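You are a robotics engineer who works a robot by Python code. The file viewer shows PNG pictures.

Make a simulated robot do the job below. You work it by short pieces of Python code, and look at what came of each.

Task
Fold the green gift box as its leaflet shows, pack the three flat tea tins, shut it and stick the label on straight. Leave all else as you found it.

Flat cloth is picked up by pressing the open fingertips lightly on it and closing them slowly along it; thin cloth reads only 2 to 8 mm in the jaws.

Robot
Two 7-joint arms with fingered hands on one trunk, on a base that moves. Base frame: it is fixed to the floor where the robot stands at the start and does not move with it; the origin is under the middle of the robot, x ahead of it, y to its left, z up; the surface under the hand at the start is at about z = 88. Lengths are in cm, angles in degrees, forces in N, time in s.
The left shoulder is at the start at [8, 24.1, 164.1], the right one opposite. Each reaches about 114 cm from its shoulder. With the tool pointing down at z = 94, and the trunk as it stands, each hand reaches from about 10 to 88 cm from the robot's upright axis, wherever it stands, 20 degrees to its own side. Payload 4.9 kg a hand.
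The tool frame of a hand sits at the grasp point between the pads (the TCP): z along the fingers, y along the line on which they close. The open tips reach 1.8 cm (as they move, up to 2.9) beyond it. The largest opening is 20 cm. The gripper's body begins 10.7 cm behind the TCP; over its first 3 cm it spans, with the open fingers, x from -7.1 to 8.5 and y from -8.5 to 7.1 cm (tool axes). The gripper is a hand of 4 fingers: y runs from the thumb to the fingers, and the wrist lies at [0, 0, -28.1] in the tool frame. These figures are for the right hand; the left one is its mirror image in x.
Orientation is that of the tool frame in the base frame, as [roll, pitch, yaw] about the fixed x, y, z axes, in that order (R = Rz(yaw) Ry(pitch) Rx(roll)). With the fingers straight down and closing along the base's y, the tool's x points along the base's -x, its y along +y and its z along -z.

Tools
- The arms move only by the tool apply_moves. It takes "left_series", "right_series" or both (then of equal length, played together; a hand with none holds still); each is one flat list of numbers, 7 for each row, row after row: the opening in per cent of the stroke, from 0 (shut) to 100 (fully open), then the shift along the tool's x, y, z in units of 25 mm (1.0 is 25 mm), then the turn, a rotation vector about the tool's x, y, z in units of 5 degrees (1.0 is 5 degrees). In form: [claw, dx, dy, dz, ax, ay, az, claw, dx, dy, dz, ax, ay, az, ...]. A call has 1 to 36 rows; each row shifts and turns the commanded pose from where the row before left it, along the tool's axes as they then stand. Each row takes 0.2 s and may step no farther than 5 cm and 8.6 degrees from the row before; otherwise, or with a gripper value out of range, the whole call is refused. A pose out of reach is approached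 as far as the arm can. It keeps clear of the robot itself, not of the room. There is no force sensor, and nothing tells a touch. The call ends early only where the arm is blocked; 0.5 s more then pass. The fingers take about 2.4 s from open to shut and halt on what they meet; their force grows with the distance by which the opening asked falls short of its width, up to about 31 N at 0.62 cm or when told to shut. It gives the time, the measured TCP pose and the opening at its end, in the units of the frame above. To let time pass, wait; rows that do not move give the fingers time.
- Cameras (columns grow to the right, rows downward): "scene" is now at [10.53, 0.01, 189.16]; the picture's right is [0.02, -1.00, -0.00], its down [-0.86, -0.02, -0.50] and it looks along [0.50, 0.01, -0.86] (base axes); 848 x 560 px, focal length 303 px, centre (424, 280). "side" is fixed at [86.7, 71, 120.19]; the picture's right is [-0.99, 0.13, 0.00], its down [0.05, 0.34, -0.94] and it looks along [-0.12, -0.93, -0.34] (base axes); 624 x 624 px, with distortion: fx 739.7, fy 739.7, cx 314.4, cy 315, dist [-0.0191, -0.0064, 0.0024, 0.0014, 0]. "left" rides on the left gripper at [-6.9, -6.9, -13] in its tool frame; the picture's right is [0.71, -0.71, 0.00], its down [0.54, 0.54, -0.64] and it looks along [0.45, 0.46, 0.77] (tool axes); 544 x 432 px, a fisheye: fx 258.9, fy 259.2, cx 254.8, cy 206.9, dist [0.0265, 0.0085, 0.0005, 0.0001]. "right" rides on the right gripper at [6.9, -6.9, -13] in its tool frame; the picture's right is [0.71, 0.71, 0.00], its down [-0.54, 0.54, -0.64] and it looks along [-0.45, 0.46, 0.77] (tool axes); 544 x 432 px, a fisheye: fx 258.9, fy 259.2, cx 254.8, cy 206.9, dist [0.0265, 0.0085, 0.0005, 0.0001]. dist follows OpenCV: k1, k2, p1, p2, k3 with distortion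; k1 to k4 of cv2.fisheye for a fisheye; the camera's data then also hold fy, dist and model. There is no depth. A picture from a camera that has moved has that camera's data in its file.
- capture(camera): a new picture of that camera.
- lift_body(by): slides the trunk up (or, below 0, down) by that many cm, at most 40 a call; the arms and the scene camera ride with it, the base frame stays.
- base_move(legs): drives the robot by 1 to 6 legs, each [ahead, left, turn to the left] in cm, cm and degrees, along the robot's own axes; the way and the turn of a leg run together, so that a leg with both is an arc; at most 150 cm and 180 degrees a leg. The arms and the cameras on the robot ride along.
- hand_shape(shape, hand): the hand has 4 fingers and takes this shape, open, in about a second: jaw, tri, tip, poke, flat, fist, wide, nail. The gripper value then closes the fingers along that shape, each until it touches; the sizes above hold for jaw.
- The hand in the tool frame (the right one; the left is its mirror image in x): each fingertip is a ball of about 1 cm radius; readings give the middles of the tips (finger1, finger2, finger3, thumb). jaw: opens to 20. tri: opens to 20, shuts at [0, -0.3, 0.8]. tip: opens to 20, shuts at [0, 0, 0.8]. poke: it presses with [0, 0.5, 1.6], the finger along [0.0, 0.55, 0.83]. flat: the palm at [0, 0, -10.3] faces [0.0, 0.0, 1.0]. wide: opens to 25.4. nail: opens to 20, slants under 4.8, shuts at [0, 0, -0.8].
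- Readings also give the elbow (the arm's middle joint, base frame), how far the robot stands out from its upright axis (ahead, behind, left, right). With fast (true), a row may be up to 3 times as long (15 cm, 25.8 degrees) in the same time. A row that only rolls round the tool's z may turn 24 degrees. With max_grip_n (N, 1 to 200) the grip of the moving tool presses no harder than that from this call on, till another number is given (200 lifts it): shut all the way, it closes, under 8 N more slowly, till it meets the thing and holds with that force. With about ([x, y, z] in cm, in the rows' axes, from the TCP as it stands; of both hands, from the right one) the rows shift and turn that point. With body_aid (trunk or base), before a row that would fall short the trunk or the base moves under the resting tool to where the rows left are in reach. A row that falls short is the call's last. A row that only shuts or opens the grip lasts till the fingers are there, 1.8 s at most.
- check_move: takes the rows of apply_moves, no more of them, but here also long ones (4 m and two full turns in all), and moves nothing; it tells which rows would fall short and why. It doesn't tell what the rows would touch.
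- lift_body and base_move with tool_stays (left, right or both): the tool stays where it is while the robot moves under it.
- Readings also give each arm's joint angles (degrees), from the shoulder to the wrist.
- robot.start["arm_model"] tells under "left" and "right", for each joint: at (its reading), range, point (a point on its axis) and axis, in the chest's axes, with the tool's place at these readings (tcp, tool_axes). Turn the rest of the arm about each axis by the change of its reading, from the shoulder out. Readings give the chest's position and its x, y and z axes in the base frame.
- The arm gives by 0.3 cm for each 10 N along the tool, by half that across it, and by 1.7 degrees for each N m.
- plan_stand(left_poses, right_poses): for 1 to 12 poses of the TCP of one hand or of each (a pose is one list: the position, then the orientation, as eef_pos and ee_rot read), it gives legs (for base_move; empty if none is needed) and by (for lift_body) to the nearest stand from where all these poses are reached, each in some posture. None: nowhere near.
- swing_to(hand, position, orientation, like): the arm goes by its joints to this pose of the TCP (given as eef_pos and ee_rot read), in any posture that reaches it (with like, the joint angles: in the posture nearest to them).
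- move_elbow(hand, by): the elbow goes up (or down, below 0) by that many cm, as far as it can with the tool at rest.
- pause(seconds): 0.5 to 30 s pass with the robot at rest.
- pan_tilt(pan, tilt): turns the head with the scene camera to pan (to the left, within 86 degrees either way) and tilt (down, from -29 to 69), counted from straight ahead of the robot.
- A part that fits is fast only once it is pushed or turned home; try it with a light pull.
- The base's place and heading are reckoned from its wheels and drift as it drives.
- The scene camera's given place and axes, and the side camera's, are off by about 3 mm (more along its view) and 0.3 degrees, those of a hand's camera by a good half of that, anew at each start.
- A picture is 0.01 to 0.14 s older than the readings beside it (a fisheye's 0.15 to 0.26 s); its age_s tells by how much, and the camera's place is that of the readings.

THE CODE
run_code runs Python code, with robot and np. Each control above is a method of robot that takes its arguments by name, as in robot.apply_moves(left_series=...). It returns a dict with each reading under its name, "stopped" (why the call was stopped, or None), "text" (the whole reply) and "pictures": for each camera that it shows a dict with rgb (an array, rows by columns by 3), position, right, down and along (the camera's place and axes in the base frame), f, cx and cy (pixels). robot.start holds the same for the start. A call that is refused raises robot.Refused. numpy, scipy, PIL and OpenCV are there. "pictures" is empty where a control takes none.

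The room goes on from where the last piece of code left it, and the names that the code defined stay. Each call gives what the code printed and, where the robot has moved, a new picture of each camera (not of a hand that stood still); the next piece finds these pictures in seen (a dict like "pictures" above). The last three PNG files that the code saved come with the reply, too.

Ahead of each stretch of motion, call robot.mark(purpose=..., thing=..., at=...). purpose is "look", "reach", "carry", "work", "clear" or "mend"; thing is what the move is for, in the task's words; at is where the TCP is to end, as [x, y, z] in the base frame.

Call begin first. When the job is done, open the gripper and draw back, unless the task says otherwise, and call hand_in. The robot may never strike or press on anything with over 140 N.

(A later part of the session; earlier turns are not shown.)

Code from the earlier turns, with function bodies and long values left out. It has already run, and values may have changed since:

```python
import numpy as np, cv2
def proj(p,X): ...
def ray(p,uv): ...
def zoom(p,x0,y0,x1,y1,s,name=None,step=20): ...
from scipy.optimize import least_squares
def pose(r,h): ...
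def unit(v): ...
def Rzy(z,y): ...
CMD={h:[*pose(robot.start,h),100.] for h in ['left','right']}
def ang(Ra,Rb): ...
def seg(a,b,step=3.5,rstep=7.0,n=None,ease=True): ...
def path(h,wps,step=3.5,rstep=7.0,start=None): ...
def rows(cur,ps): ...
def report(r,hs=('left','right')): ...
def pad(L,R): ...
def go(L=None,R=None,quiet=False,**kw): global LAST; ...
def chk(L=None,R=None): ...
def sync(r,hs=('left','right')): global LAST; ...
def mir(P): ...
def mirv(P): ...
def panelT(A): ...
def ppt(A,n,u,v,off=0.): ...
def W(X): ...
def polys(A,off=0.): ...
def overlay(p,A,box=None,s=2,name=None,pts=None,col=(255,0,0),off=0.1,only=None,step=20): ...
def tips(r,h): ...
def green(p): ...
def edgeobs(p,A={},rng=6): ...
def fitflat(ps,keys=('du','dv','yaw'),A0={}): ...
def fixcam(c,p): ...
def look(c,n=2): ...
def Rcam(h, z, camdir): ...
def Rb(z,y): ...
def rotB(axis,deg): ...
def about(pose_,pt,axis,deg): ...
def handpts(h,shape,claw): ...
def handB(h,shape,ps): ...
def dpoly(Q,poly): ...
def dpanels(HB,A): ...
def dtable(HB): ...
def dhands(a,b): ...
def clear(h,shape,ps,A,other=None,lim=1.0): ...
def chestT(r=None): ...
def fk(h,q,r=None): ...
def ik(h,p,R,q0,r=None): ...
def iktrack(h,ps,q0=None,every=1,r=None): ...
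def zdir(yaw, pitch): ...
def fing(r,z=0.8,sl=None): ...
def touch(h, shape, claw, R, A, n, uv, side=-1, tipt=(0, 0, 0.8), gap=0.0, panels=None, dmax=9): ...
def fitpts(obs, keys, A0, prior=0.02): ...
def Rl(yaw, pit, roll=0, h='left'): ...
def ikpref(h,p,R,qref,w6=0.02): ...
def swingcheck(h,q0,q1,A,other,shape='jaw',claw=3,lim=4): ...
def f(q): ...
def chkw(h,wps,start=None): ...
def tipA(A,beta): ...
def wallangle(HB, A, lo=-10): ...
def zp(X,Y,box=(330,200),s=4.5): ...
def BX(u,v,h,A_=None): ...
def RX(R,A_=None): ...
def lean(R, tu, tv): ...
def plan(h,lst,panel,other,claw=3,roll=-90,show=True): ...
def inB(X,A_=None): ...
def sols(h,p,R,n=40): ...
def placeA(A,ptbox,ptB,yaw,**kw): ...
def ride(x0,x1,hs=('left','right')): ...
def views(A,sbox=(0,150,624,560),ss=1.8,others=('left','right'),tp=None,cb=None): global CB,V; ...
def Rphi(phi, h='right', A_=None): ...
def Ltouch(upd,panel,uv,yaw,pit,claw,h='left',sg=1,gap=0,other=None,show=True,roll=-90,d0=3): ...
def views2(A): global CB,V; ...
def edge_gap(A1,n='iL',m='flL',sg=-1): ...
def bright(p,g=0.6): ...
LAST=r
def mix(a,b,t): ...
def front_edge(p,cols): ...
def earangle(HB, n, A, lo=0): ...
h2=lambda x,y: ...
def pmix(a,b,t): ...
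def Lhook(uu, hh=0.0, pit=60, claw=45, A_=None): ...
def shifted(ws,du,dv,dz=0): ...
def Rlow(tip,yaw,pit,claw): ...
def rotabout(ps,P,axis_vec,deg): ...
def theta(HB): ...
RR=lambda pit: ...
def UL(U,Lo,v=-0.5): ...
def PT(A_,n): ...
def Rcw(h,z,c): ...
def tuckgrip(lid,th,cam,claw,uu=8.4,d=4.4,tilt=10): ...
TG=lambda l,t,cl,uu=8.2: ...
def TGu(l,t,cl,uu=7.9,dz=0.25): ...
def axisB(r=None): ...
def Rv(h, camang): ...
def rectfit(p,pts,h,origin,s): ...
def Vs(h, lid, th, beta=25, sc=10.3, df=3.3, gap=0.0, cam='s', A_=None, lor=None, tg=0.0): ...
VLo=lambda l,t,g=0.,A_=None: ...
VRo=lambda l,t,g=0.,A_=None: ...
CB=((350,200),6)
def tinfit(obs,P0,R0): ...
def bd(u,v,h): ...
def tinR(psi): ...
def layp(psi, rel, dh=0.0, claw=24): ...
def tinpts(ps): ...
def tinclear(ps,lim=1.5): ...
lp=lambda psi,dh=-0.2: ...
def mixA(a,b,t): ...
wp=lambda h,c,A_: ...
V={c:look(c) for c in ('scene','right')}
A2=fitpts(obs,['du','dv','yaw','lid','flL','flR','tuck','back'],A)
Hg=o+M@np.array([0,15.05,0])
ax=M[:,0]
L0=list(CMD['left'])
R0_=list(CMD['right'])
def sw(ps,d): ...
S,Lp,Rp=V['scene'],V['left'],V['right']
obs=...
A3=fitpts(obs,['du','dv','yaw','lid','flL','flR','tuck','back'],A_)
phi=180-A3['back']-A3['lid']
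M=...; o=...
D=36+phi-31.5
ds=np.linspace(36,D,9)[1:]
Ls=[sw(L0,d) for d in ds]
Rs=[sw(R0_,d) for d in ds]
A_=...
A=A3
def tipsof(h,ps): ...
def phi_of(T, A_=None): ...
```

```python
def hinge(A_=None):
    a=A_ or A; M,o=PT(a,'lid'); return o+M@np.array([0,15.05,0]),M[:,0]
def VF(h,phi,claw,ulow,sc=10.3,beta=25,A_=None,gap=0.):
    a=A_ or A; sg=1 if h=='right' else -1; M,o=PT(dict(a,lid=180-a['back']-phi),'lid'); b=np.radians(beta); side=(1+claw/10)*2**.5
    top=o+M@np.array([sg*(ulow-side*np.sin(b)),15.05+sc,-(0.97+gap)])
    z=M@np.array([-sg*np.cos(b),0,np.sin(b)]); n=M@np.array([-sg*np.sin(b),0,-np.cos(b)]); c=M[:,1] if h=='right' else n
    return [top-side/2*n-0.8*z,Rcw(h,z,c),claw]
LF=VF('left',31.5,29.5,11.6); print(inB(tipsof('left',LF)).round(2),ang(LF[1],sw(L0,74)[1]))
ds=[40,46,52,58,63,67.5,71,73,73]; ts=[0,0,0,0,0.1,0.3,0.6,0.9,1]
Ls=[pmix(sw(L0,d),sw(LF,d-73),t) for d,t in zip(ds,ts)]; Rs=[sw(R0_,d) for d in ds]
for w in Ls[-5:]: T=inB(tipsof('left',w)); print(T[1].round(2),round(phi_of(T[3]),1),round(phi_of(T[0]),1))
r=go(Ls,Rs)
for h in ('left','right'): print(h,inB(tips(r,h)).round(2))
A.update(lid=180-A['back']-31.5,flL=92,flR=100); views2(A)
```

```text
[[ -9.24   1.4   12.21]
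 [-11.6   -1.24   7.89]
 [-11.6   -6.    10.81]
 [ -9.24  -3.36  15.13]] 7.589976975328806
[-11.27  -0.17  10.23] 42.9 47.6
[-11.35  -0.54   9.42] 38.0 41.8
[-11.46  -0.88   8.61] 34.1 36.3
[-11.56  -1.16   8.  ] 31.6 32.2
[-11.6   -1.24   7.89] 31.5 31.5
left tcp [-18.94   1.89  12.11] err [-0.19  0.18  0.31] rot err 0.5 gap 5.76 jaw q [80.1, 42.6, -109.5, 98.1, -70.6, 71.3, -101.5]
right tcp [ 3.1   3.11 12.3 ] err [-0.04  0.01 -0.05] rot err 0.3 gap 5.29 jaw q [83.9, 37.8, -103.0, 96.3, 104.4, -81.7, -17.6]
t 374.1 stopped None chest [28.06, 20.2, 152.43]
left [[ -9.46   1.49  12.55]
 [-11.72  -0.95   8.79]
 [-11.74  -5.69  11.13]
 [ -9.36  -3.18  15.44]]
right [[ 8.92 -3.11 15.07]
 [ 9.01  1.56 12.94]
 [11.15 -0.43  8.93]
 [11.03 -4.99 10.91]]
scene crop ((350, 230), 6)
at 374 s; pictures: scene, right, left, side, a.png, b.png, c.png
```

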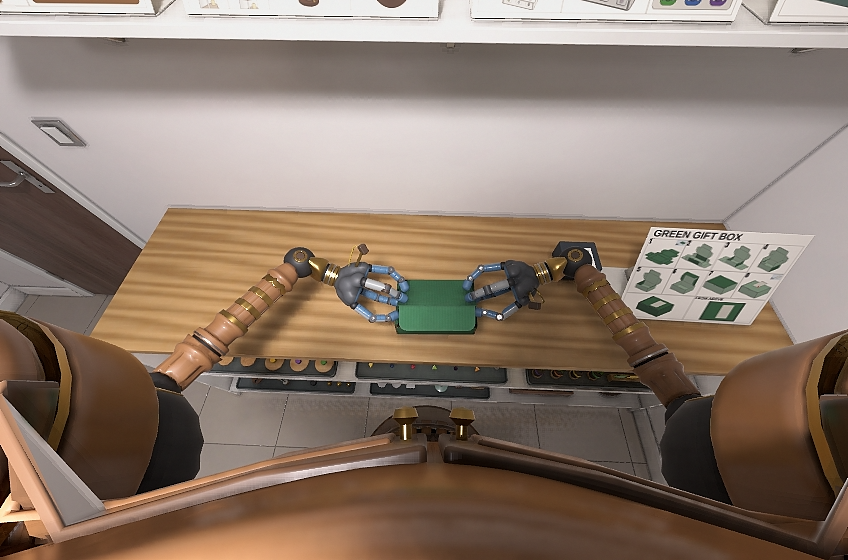

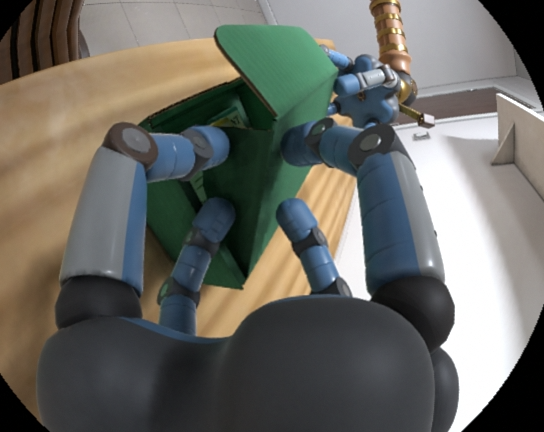

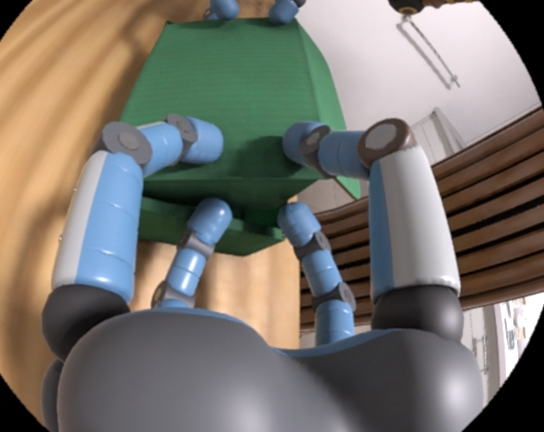

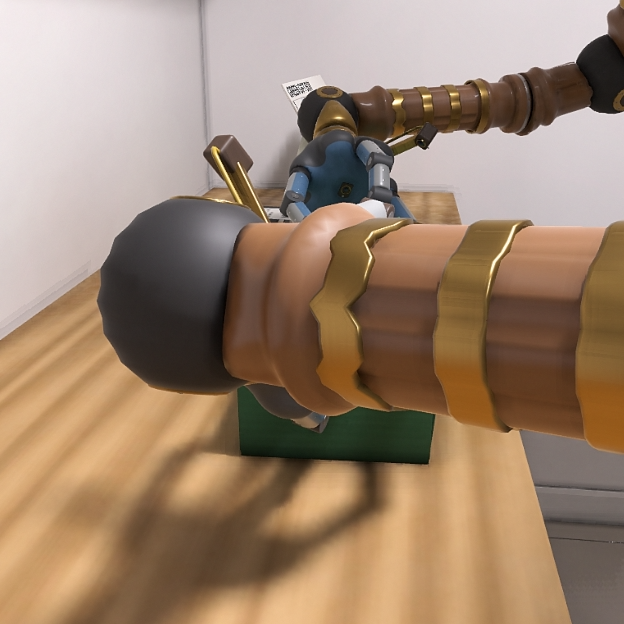

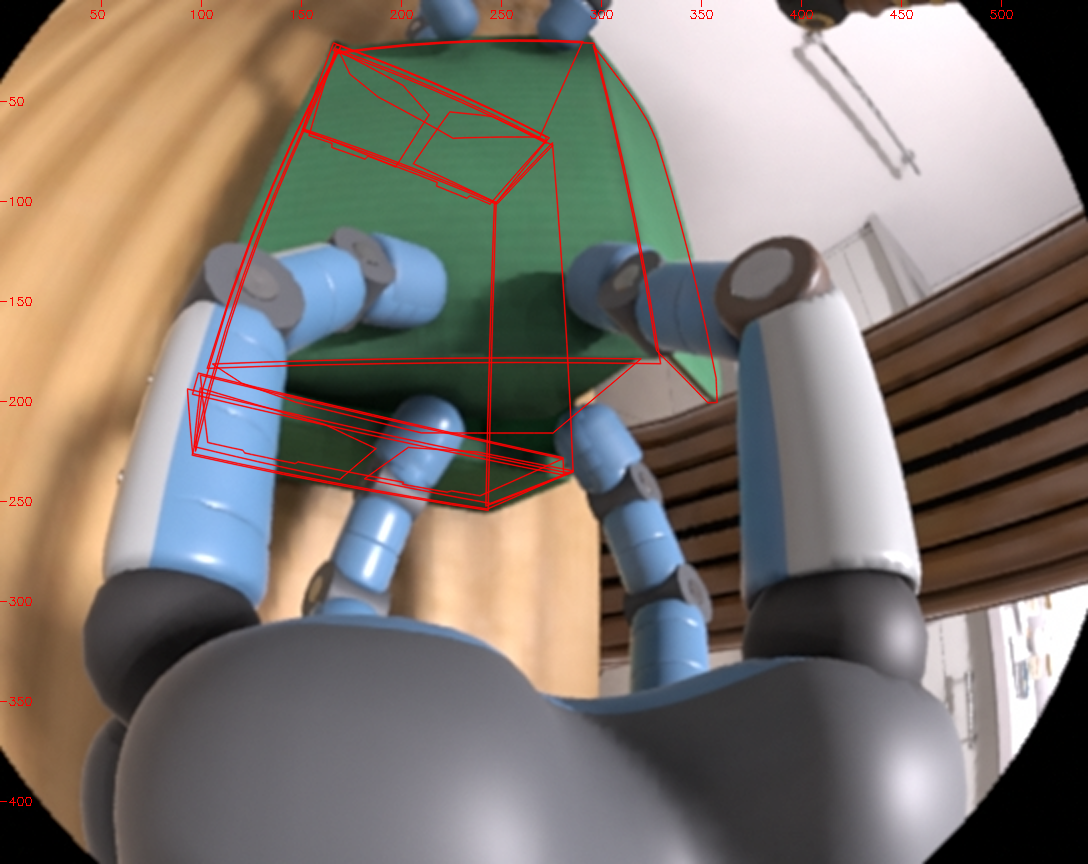

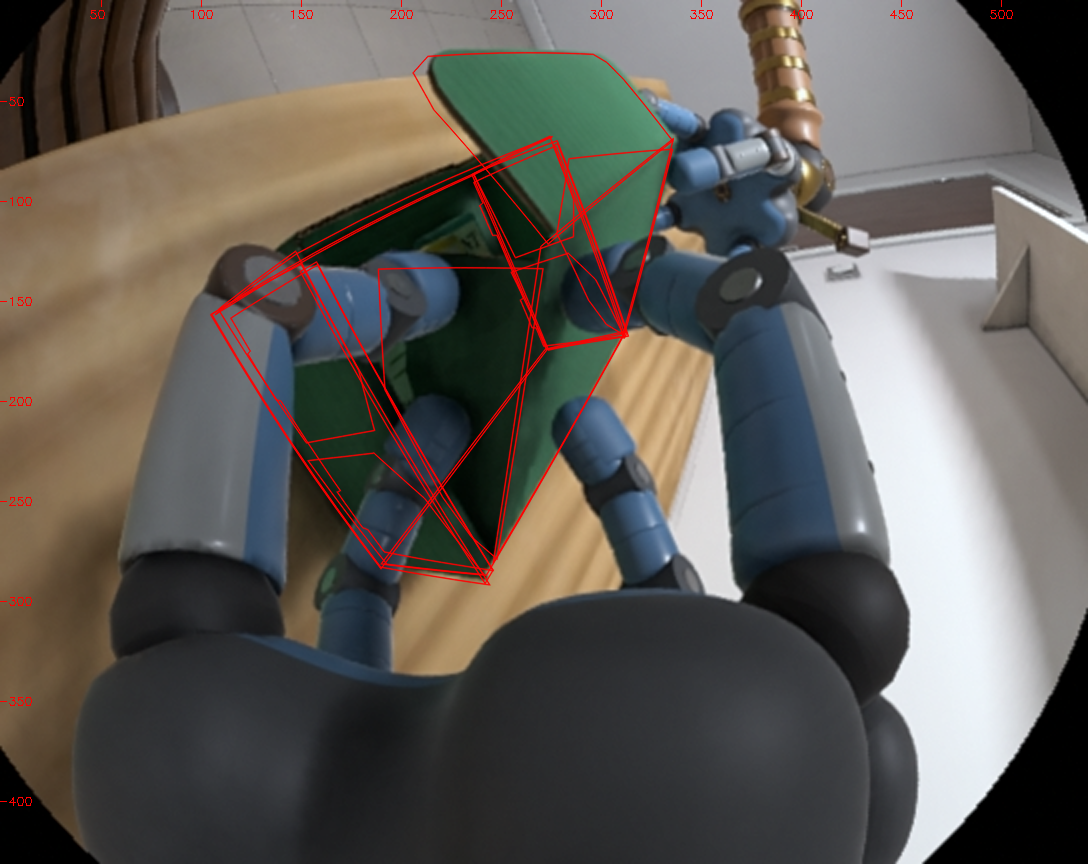

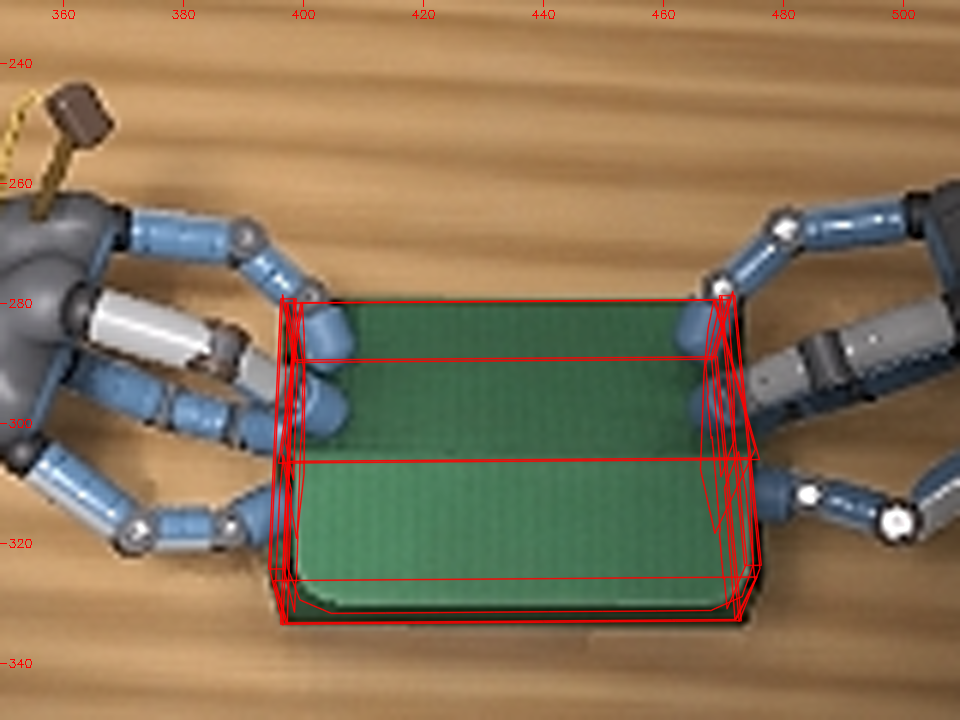

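```python
S,Lp,Rp=V['scene'],V['left'],V['right']
obs=[(Rp,'lid',(10.8,30.05),h2(553,237)),(Rp,'lid',(-10.8,30.05),h2(674,138)),(Rp,'lid',(10.8,15.05),h2(496,553)),(Rp,'tuck',(9.8,36.2),h2(428,70)),(Rp,'sR',(19.2,7.7),h2(485,577)),
 (Lp,'lid',(10.8,30.05),h2(592,40)),(Lp,'sR',(19.2,7.7),h2(335,42)),(Lp,'base',(-11.85,-7.7),h2(487,512)),(Lp,'lid',(-10.8,30.05),h2(660,354)),(Lp,'tuck',(-10.35,34.8),h2(712,402)),
 (S,'base',(-11.85,-7.7),zp(282,627,*CB)),(S,'base',(11.85,-7.7),zp(746,625,*CB)),(S,'tuck',(8.4,36.8),zp(708,603,*CB)),(S,'tuck',(-8.4,36.8),zp(335,606,*CB))]
A=fitpts(obs,['du','dv','yaw','lid','tuck','back'],A); phi=180-A['back']-A['lid']; print(A,phi)
Hg,ax=hinge(); H=inB(Hg); print(H)
def RP(pit,A_=None):
    c,s=np.cos(np.radians(pit)),np.sin(np.radians(pit)); return RX(Rcam('right',np.array([0,c,-s]),np.array([0,-s,-c])),A_)
def frontp(v,h,pit,claw,u=-1.8):
    # middle of the two front tips at (v,h)
    c,s=np.cos(np.radians(pit)),np.sin(np.radians(pit)); half=(1+claw/10)/2**.5
    return [BX(u,v+half*s-0.8*c,h+half*c+0.8*s),RP(pit),claw]
def tuckpt(phi,th,d,off=1.0):
    p,a=np.radians(phi),np.radians(phi-th); F=np.array([H[1]-15*np.cos(p),H[2]+15*np.sin(p)])
    return F+d*np.array([-np.cos(a),np.sin(a)])+off*np.array([np.sin(a),np.cos(a)])
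for th in (50,65,80,95,106):
    w=frontp(*tuckpt(phi,th,3.9),72,38); T=inB(tipsof('right',w)); print(th,T[0].round(1),T[1].round(1),round(phi_of(T[1]),1),'|',clear('right','jaw',w,dict(A,tuck=th),handB('left','jaw',[*pose(LAST,'left'),29.5]),0.8))
```

```text
resid [ 0.7  2.6  2.4  0.5 -1.2  2.8 -1.8 -1.8  0.2  1.3  1.6 -1.   0.8  0.5
  0.3  0.5  1.3  3.1 -0.5  0.1 -0.9 -0.1 -1.5  0.2 -0.3  0.7 -1.6  0.2]
{'du': -7.83, 'dv': 4.06, 'yaw': 1.82, 'front': 86.23, 'back': 91.98, 'lid': 55.37, 'beL': 90, 'feL': 90, 'sL': 90, 'pL': 90, 'tuck': 52.51, 'flR': 100, 'iL': 90, 'flL': 92, 'sR': 90, 'pR': 90, 'iR': 90, 'feR': 90, 'beR': 90} 32.65
[-2.52575738e-15  7.44605279e+00  7.46561167e+00]
50 [-5.2 -9.2 15.3] [-5.2 -2.7 17.4] 40.5 |  tuck:-0.2(f1d@-5.2,34.0-) hands:2.3(f2d/thd)
65 [-5.2 -9.  14.3] [-5.2 -2.6 16.4] 37.7 |  tuck:-0.2(f1d@-5.2,34.0-) hands:1.9(f2d/thd)
80 [-5.2 -8.6 13.4] [-5.2 -2.1 15.5] 35.5 |  lid:0.4(f2d@-5.2,27.4-) tuck:-0.2(f1d@-5.2,34.0-) hands:1.6(f2d/thd)
95 [-5.2 -7.9 12.6] [-5.2 -1.4 14.7] 34.2 |  lid:0.1(f2d@-5.2,26.4-) tuck:-0.2(thd@1.6,34.0-) hands:1.7(f2d/thd)
106 [-5.2 -7.3 12.1] [-5.2 -0.8 14.2] 34.0 |  lid:0.0(f2d@-5.2,25.6-) tuck:-0.2(thd@1.6,34.0-) hands:2.0(f2d/thd)
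at 374 s; pictures: none, as the robot has not moved
```

```python
A.update(flR=90)
cur=CMD['right']; s0=frontp(*tuckpt(phi,52,3.9,2.2),72,38)
w1=[cur[0]+bd(1.0,0,0.2),cur[1],cur[2]]
w2=pmix(cur,s0,0.12); w2[0]=cur[0]+bd(2.6,-0.3,2.5)
w3=pmix(cur,s0,0.5); w3[0]=BX(10.5,-4.2,19.2)
w4=pmix(cur,s0,0.88); w4[0]=BX(3.0,-6.0,19.8)
tr=path('right',[(*w1,dict(n=1)),w2,w3,w4,s0],step=3,rstep=8)
LB=handB('left','jaw',[*pose(LAST,'left'),29.5])
for w in tr: print(inB(w[0]).round(1),round(w[2]),clear('right','jaw',w,A,LB,1.0))
push=[frontp(*tuckpt(phi,th,3.9),72,38) for th in (52,61,70,79,88,96,102,106)]
print(chkw('right',tr+push),iktrack('right',tr+push))
```

```text
[11.9 -1.3 12.5] 27  lid:-0.0(f1d@10.1,28.0-) flR:0.1(f1d@9.6,28.0+) sR:0.4(f3d@20.8,-0.1-) pR:0.4(f3d@18.8,-0.1-) iR:0.8(f3d@18.4,-0.1+) hands:17.2(f2d/f1d)
[12.7 -1.5 13.7] 27  lid:0.7(f1d@10.7,28.8-) flR:0.7(f1d@8.9,28.8+) hands:17.8(f1d/thd)
[13.5 -1.6 14.8] 28  hands:18.5(f1d/thd)
[12.8 -2.3 15.9] 29  hands:17.5(f1d/thd)
[12.  -2.9 17. ] 30  hands:16.7(f1d/thd)
[11.3 -3.6 18.1] 31  hands:16.0(f1d/thd)
[10.5 -4.2 19.2] 32  hands:15.4(f1d/thd)
[ 8.6 -4.6 19.3] 33  hands:13.6(f1d/thd)
[ 6.7 -5.1 19.5] 34  hands:11.7(f2d/thd)
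[ 4.9 -5.5 19.7] 36  hands:9.9(f2d/thd)
[ 3.  -6.  19.8] 37  hands:8.0(f2d/thd)
[ 0.6 -6.3 19. ] 37  hands:5.4(f2d/thd)
[-1.8 -6.6 18.2] 38  hands:2.8(f2d/thd)
every row is in reach (array([  39.,   48., -109.,  129.,   28., -103.,   42.]), np.float64(0.0))
at 374 s; pictures: scene, side
```

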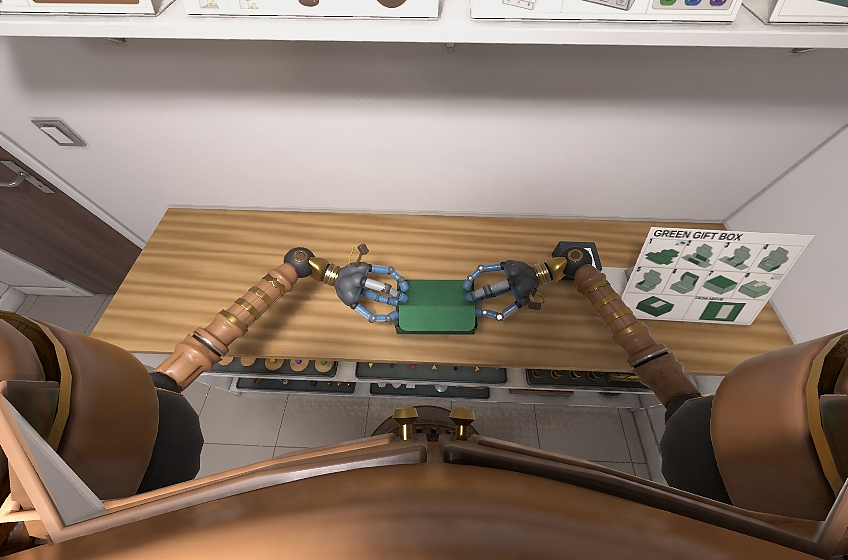

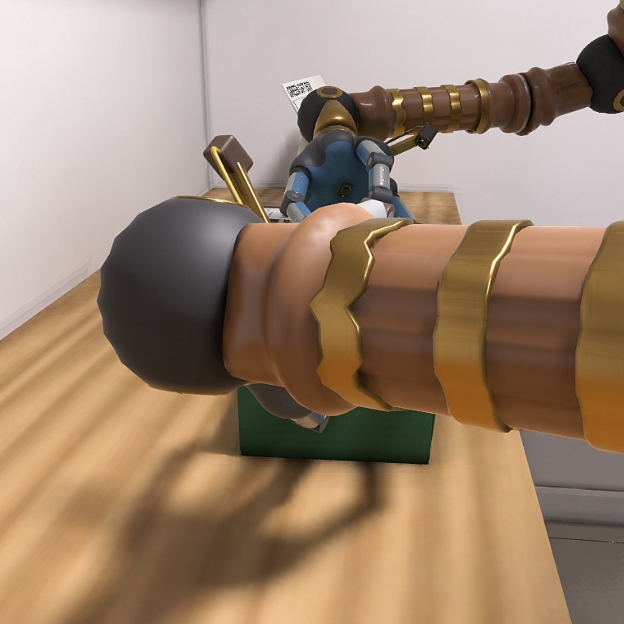

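```python
robot.mark(purpose='reach',thing='tuck flap of the green gift box',at=list(map(float,s0[0])))
r=go(R=tr); print(inB(tips(r,'left')).round(2)); print(inB(tips(r,'right')).round(2)); views2(A)
```

```text
right tcp [-9.71 -2.73 18.11] err [-0.29 -0.12 -0.04] rot err 0.5 gap 7.55 jaw q [33.6, 55.3, -108.2, 135.2, 34.7, -106.4, 52.4]
t 377.2 stopped None chest [28.2, 20.51, 152.66]
[[ -9.37   1.56  12.88]
 [-11.62  -1.04   8.82]
 [-11.59  -5.64  11.43]
 [ -9.24  -3.12  15.75]]
[[-5.48 -9.66 16.24]
 [-5.39 -3.23 18.36]
 [ 1.28 -3.28 18.52]
 [ 1.29 -9.66 16.31]]
scene crop ((350, 230), 6)
at 377 s; pictures: scene, right, side, a.png, b.png, c.png
```

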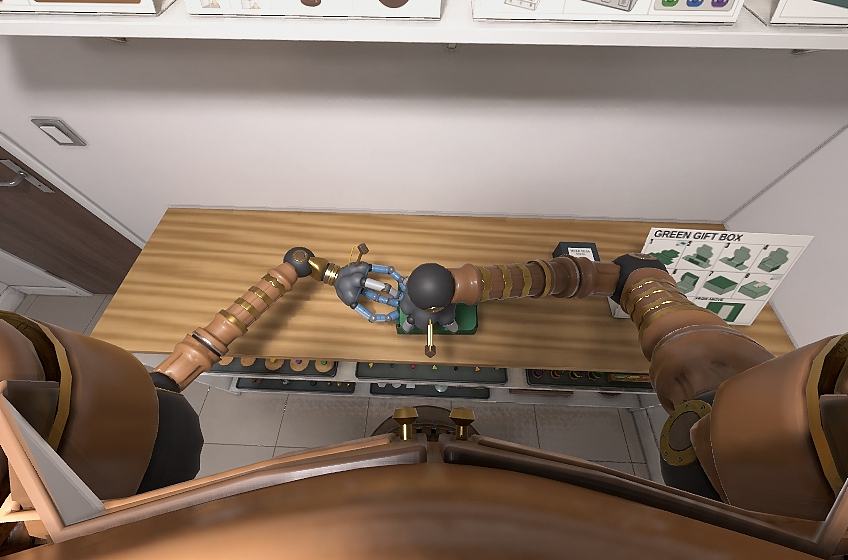

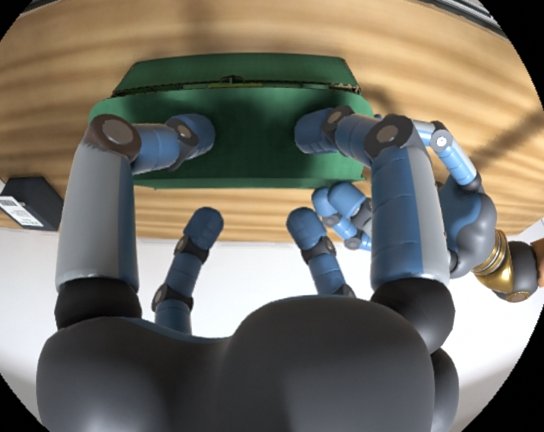

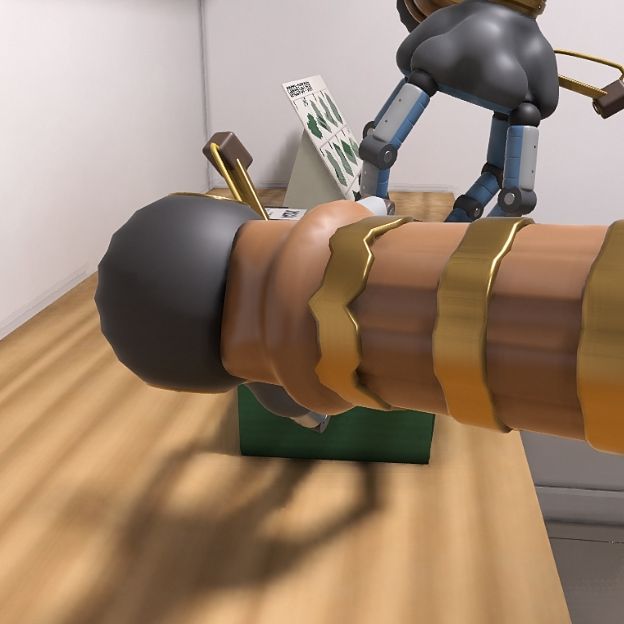

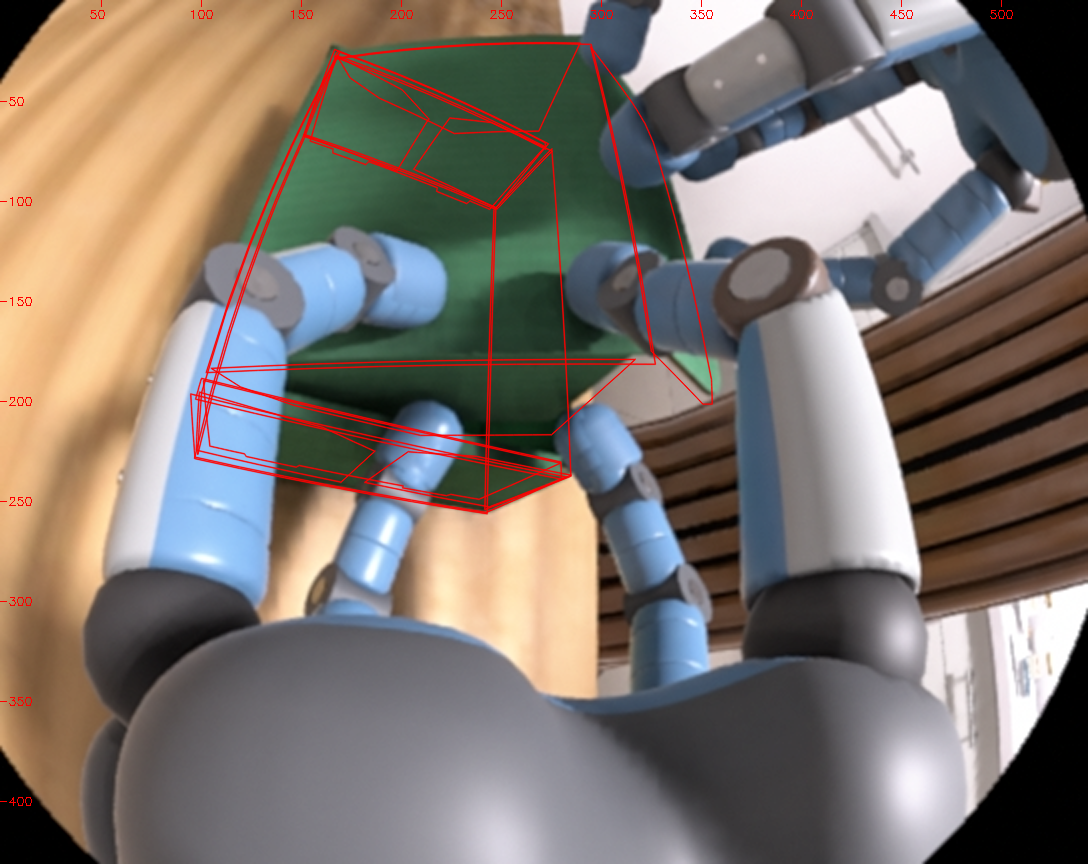

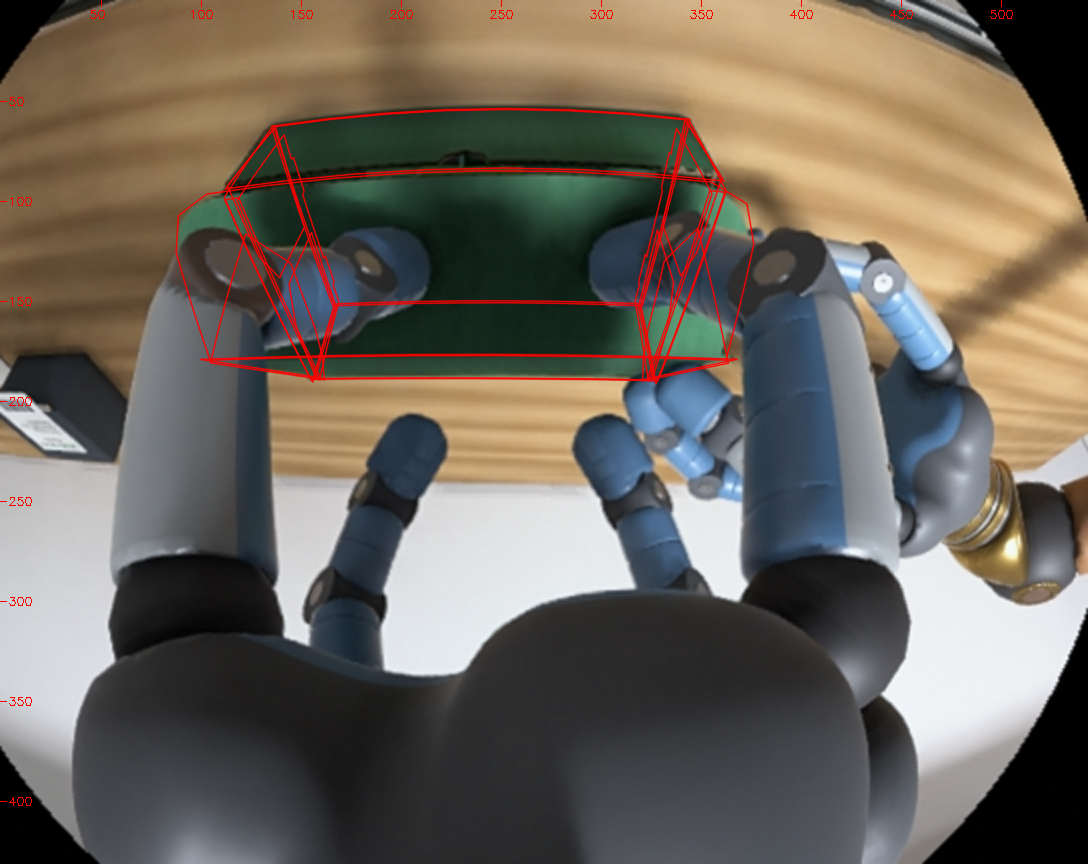

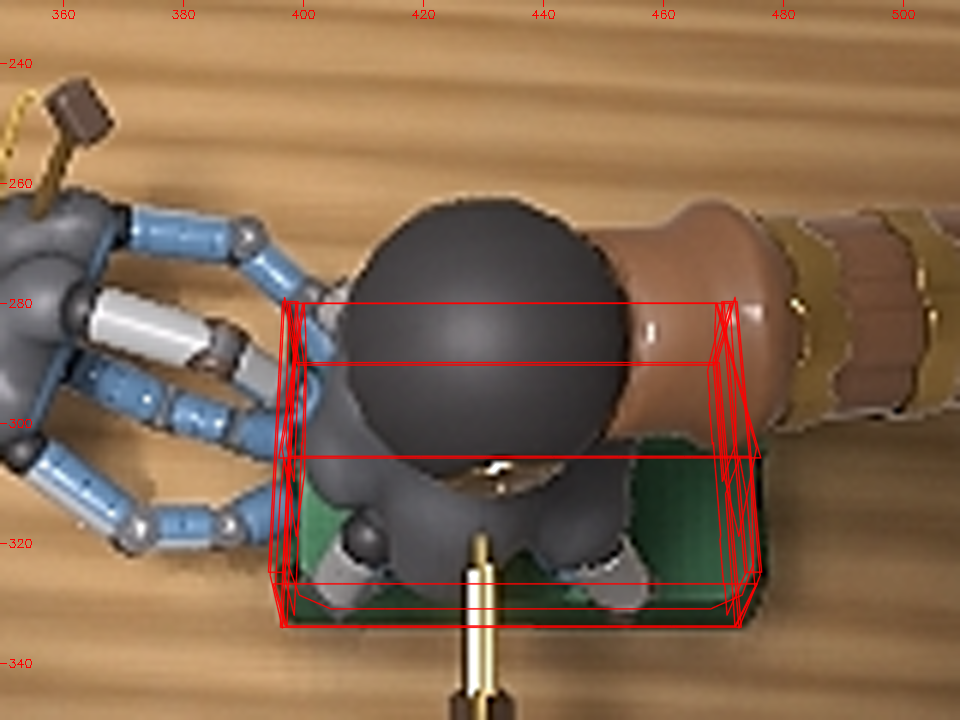

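```python
report(LAST); print(LAST['left_fingertips']); print(LAST['text'][:1500])
```

```text
left tcp [-18.97   1.82  12.43] err [-0.22  0.11  0.63] rot err 0.6 gap 5.88 jaw q [80.2, 42.7, -109.5, 98.4, -70.5, 71.3, -101.4]
right tcp [-9.71 -2.73 18.11] err [-0.29 -0.12 -0.04] rot err 0.5 gap 7.55 jaw q [33.6, 55.3, -108.2, 135.2, 34.7, -106.4, 52.4]
t 377.2 stopped None chest [28.2, 20.51, 152.66]
[[-3.85, -0.02, 0.77], [0.0, 3.65, 0.76], [3.82, -0.01, 0.81], [-0.03, -3.97, 0.83]]
time_s: 377.2
left_eef_pos: [76.51, 17.92, 100.43]
left_ee_rot: [-111.8, 10.7, 149.8]
left_finger_gap: 5.88
left_shape: jaw
left_fingertips: [[-3.85, -0.02, 0.77], [0.0, 3.65, 0.76], [3.82, -0.01, 0.81], [-0.03, -3.97, 0.83]]
left_joint angles: [80.2, 42.7, -109.5, 98.4, -70.5, 71.3, -101.4]
left_elbow: [55.96, 67.2, 119.07]
right_eef_pos: [69.77, 10.11, 106.11]
right_ee_rot: [167.2, 13.1, 120.9]
right_finger_gap: 7.55
right_shape: jaw
right_fingertips: [[4.78, 0.03, 0.83], [-0.09, 4.74, 0.83], [-4.79, 0.0, 0.71], [0.0, -4.76, 0.81]]
right_joint angles: [33.6, 55.3, -108.2, 135.2, 34.7, -106.4, 52.4]
right_elbow: [57.29, -28.54, 125.97]
right joints allow a turn about the tool's z of: [140.0, -280.0]
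trunk travel left (down, up): [-54.3, 29.7]
robot x, y, heading: [27.54, 20.24, -13.3]
stands out: [58.8, 30.0, 61.8, 47.7]
chest position: [28.2, 20.51, 152.66]
chest axes: [[0.9722, -0.2342, -0.003], [0.2342, 0.9722, -0.002], [0.0034, 0.0013, 1.0]]
head pan, tilt: [1.3, 59.6]
at 377 s; pictures: none, as the robot has not moved
```

```python
Lw=[[CMD['left'][0]+bd(0,0,-0.35),CMD['left'][1],CMD['left'][2]]]
push=[frontp(*tuckpt(phi,th,3.9),72,38,u=-1.6) for th in (52,61,70,79,88,96,102,106)]
robot.mark(purpose='work',thing='tuck flap of the green gift box',at=list(map(float,push[-1][0])))
r=go(Lw,push); print(inB(tips(r,'left')).round(2),r['left_fingertips']); print(inB(tips(r,'right')).round(2)); A.update(tuck=106); views2(A)
```

```text
left tcp [-18.99   1.77  12.12] err [-0.24  0.05  0.67] rot err 0.6 gap 5.8 jaw q [80.2, 42.6, -109.5, 98.0, -70.4, 71.3, -101.8]
right tcp [-9.45 -0.49 13.96] err [-0.16 -0.22  0.04] rot err 0.5 gap 7.56 jaw q [36.1, 54.8, -111.3, 129.8, 32.3, -99.6, 49.0]
t 379.3 stopped None chest [27.8, 20.41, 152.54]
[[ -9.4    1.51  12.57]
 [-11.69  -1.08   8.58]
 [-11.6   -5.69  11.12]
 [ -9.26  -3.18  15.44]] [[-3.85, -0.02, 0.77], [-0.01, 3.61, 0.69], [3.82, -0.01, 0.81], [-0.03, -3.97, 0.83]]
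[[-5.21 -7.63 12.04]
 [-5.07 -1.01 14.21]
 [ 1.61 -1.03 14.3 ]
 [ 1.61 -7.44 12.16]]
scene crop ((350, 230), 6)
at 379 s; pictures: scene, right, side, a.png, b.png, c.png
```

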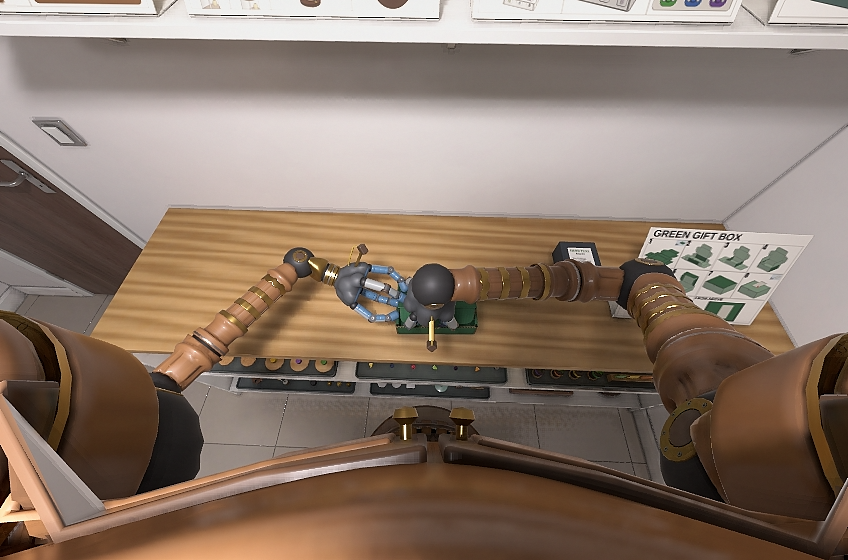

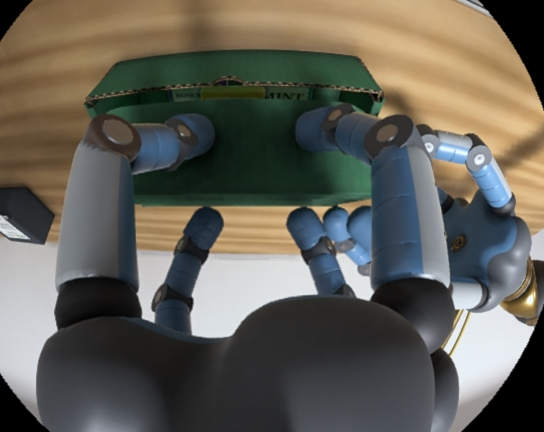

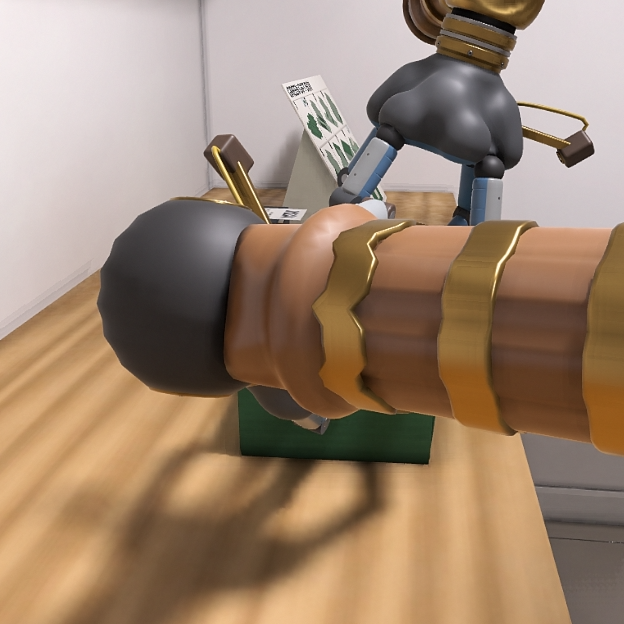

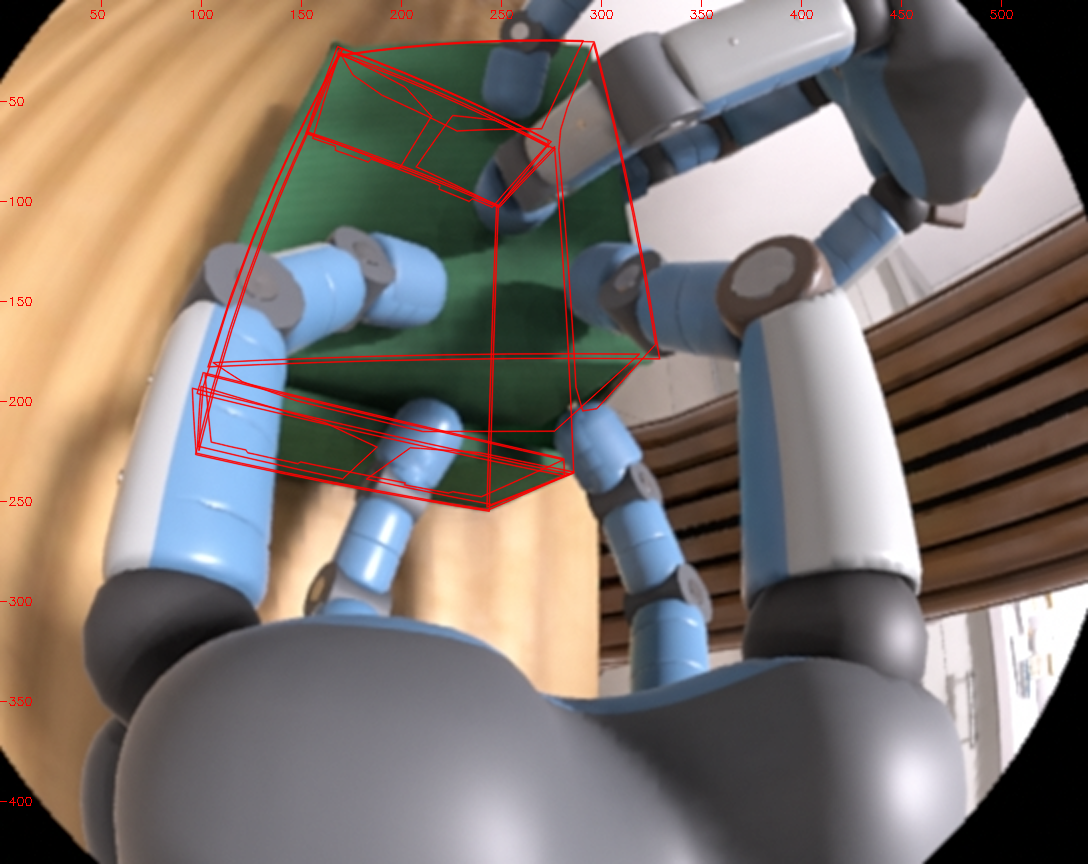

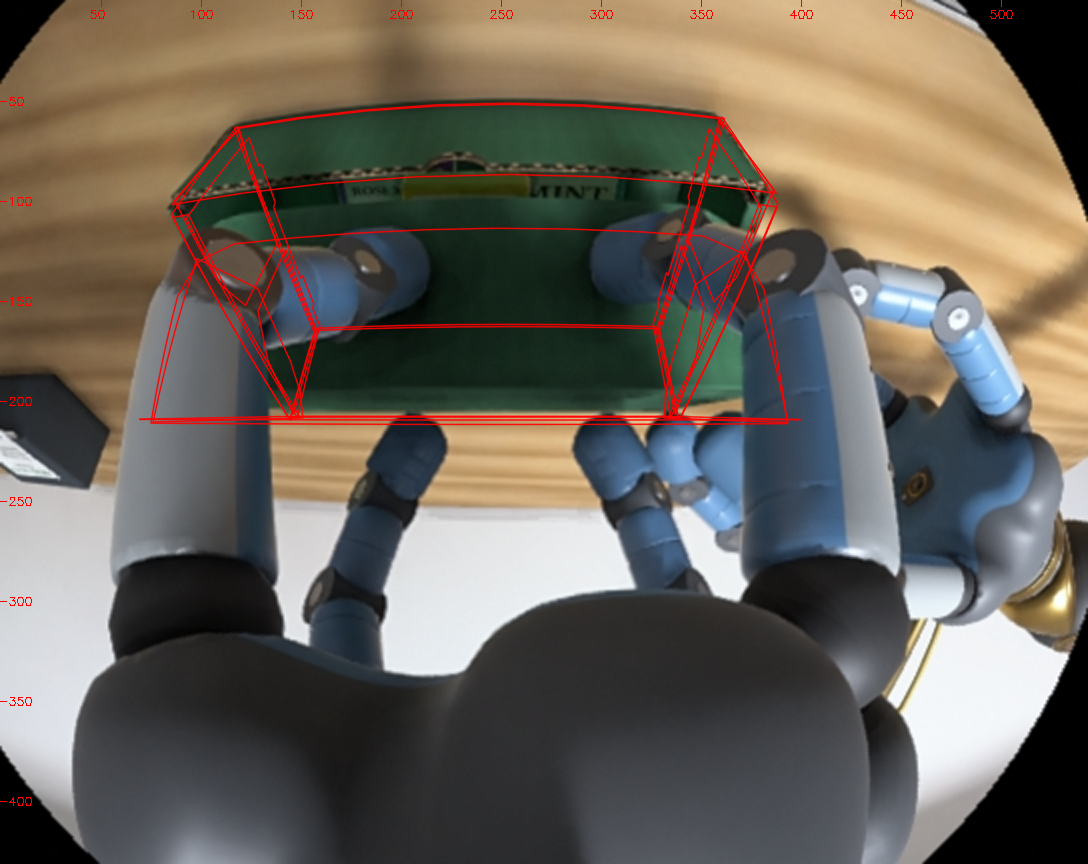

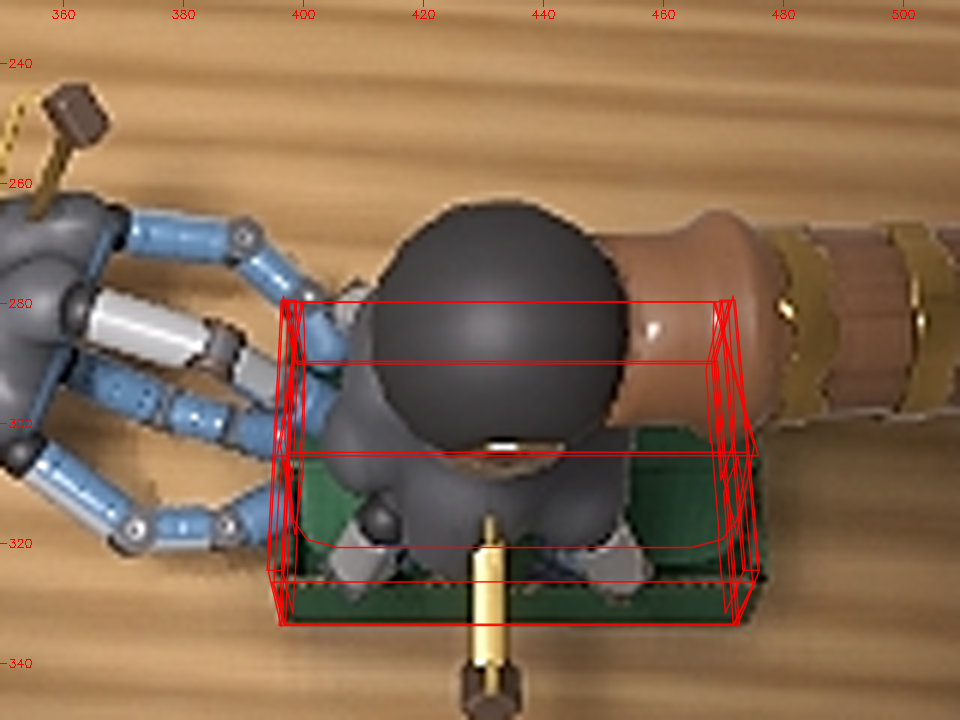

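```python
S,Lp,Rp=V['scene'],V['left'],V['right']
def vh_ray(p,px):
    d=ray(p,px); o=inB(p['position']); e=inB(p['position']+d)-o; return o,e
for n,px in (('wall top',(520,167)),('tuck edge',(520,197)),('lid front',(500,390)),('hinge',(500,413)),('front bottom',(510,98))):
    o,e=vh_ray(Rp,h2(*px)); print(n,o.round(1),[ (h,round(float(o[1]+e[1]*(h-o[2])/e[2]),2)) for h in (0,7.45,8,8.5,9,14,14.5,15,15.5)])
best=None
def lineerr(p,n,uv1,uv2,px,A_):
    P=np.array([W(ppt(A_,n,*(np.array(uv1)+(np.array(uv2)-np.array(uv1))*t))) for t in np.linspace(0,1,200)]); q=proj(p,P); i=np.argmin(np.abs(q[:,0]-px[0])); return q[i,1]-px[1]
def f(x):
    A_=dict(A,lid=x[0],tuck=x[1],front=x[2],dv=x[3])
    return [lineerr(Rp,'lid',(-10,30.05),(10,30.05),h2(500,390),A_),lineerr(Rp,'tuck',(-8,36.8),(8,36.8),h2(520,197),A_),lineerr(Rp,'front',(-10,-14.9),(10,-14.9),h2(520,167),A_),lineerr(Rp,'base',(-10,-7.8),(10,-7.8),h2(510,98),A_)]
s=least_squares(f,[A['lid'],104,86,A['dv']],diff_step=1e-3); print(s.x,s.fun,'phi',180-A['back']-s.x[0])
A4=dict(A,lid=s.x[0],tuck=s.x[1],front=s.x[2],dv=s.x[3])
for n,uv in (('tuck',(0,36.8)),('lid',(0,30.05)),('front',(0,-14.9)),('lid',(0,15.05))): print(n,inB(W(ppt(A4,n,*uv))).round(2))
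overlay(Lp,A4,(200,0,420,280),3.5,'a.png'); overlay(Rp,A4,(70,30,410,240),3,'b.png'); zoom(S,440,295,490,340,14,'c.png',10)
```

```text
wall top [ -1.7 -17.7  23.2] [(0, -4.01), (7.45, -8.41), (8, -8.73), (8.5, -9.03), (9, -9.32), (14, -12.27), (14.5, -12.56), (15, -12.86), (15.5, -13.15)]
tuck edge [ -1.7 -17.7  23.2] [(0, -2.17), (7.45, -7.15), (8, -7.52), (8.5, -7.86), (9, -8.19), (14, -11.54), (14.5, -11.87), (15, -12.21), (15.5, -12.54)]
lid front [ -1.7 -17.7  23.2] [(0, 15.46), (7.45, 4.82), (8, 4.03), (8.5, 3.32), (9, 2.6), (14, -4.54), (14.5, -5.26), (15, -5.97), (15.5, -6.69)]
hinge [ -1.7 -17.7  23.2] [(0, 18.81), (7.45, 7.09), (8, 6.23), (8.5, 5.44), (9, 4.65), (14, -3.21), (14.5, -4.0), (15, -4.79), (15.5, -5.57)]
front bottom [ -1.7 -17.7  23.2] [(0, -7.8), (7.45, -10.98), (8, -11.21), (8.5, -11.42), (9, -11.64), (14, -13.77), (14.5, -13.99), (15, -14.2), (15.5, -14.41)]
[ 58.74710023 101.20897343  85.46739725   4.01508853] [2.84217094e-14 4.12015311e-10 1.81898940e-12 1.13686838e-13] phi 29.272899774449023
tuck [-0.   -7.78  8.38]
lid [-0.   -5.68 14.8 ]
front [-0.   -8.31  7.3 ]
lid [-0.    7.4   7.47]
at 379 s; pictures: a.png, b.png, c.png
```

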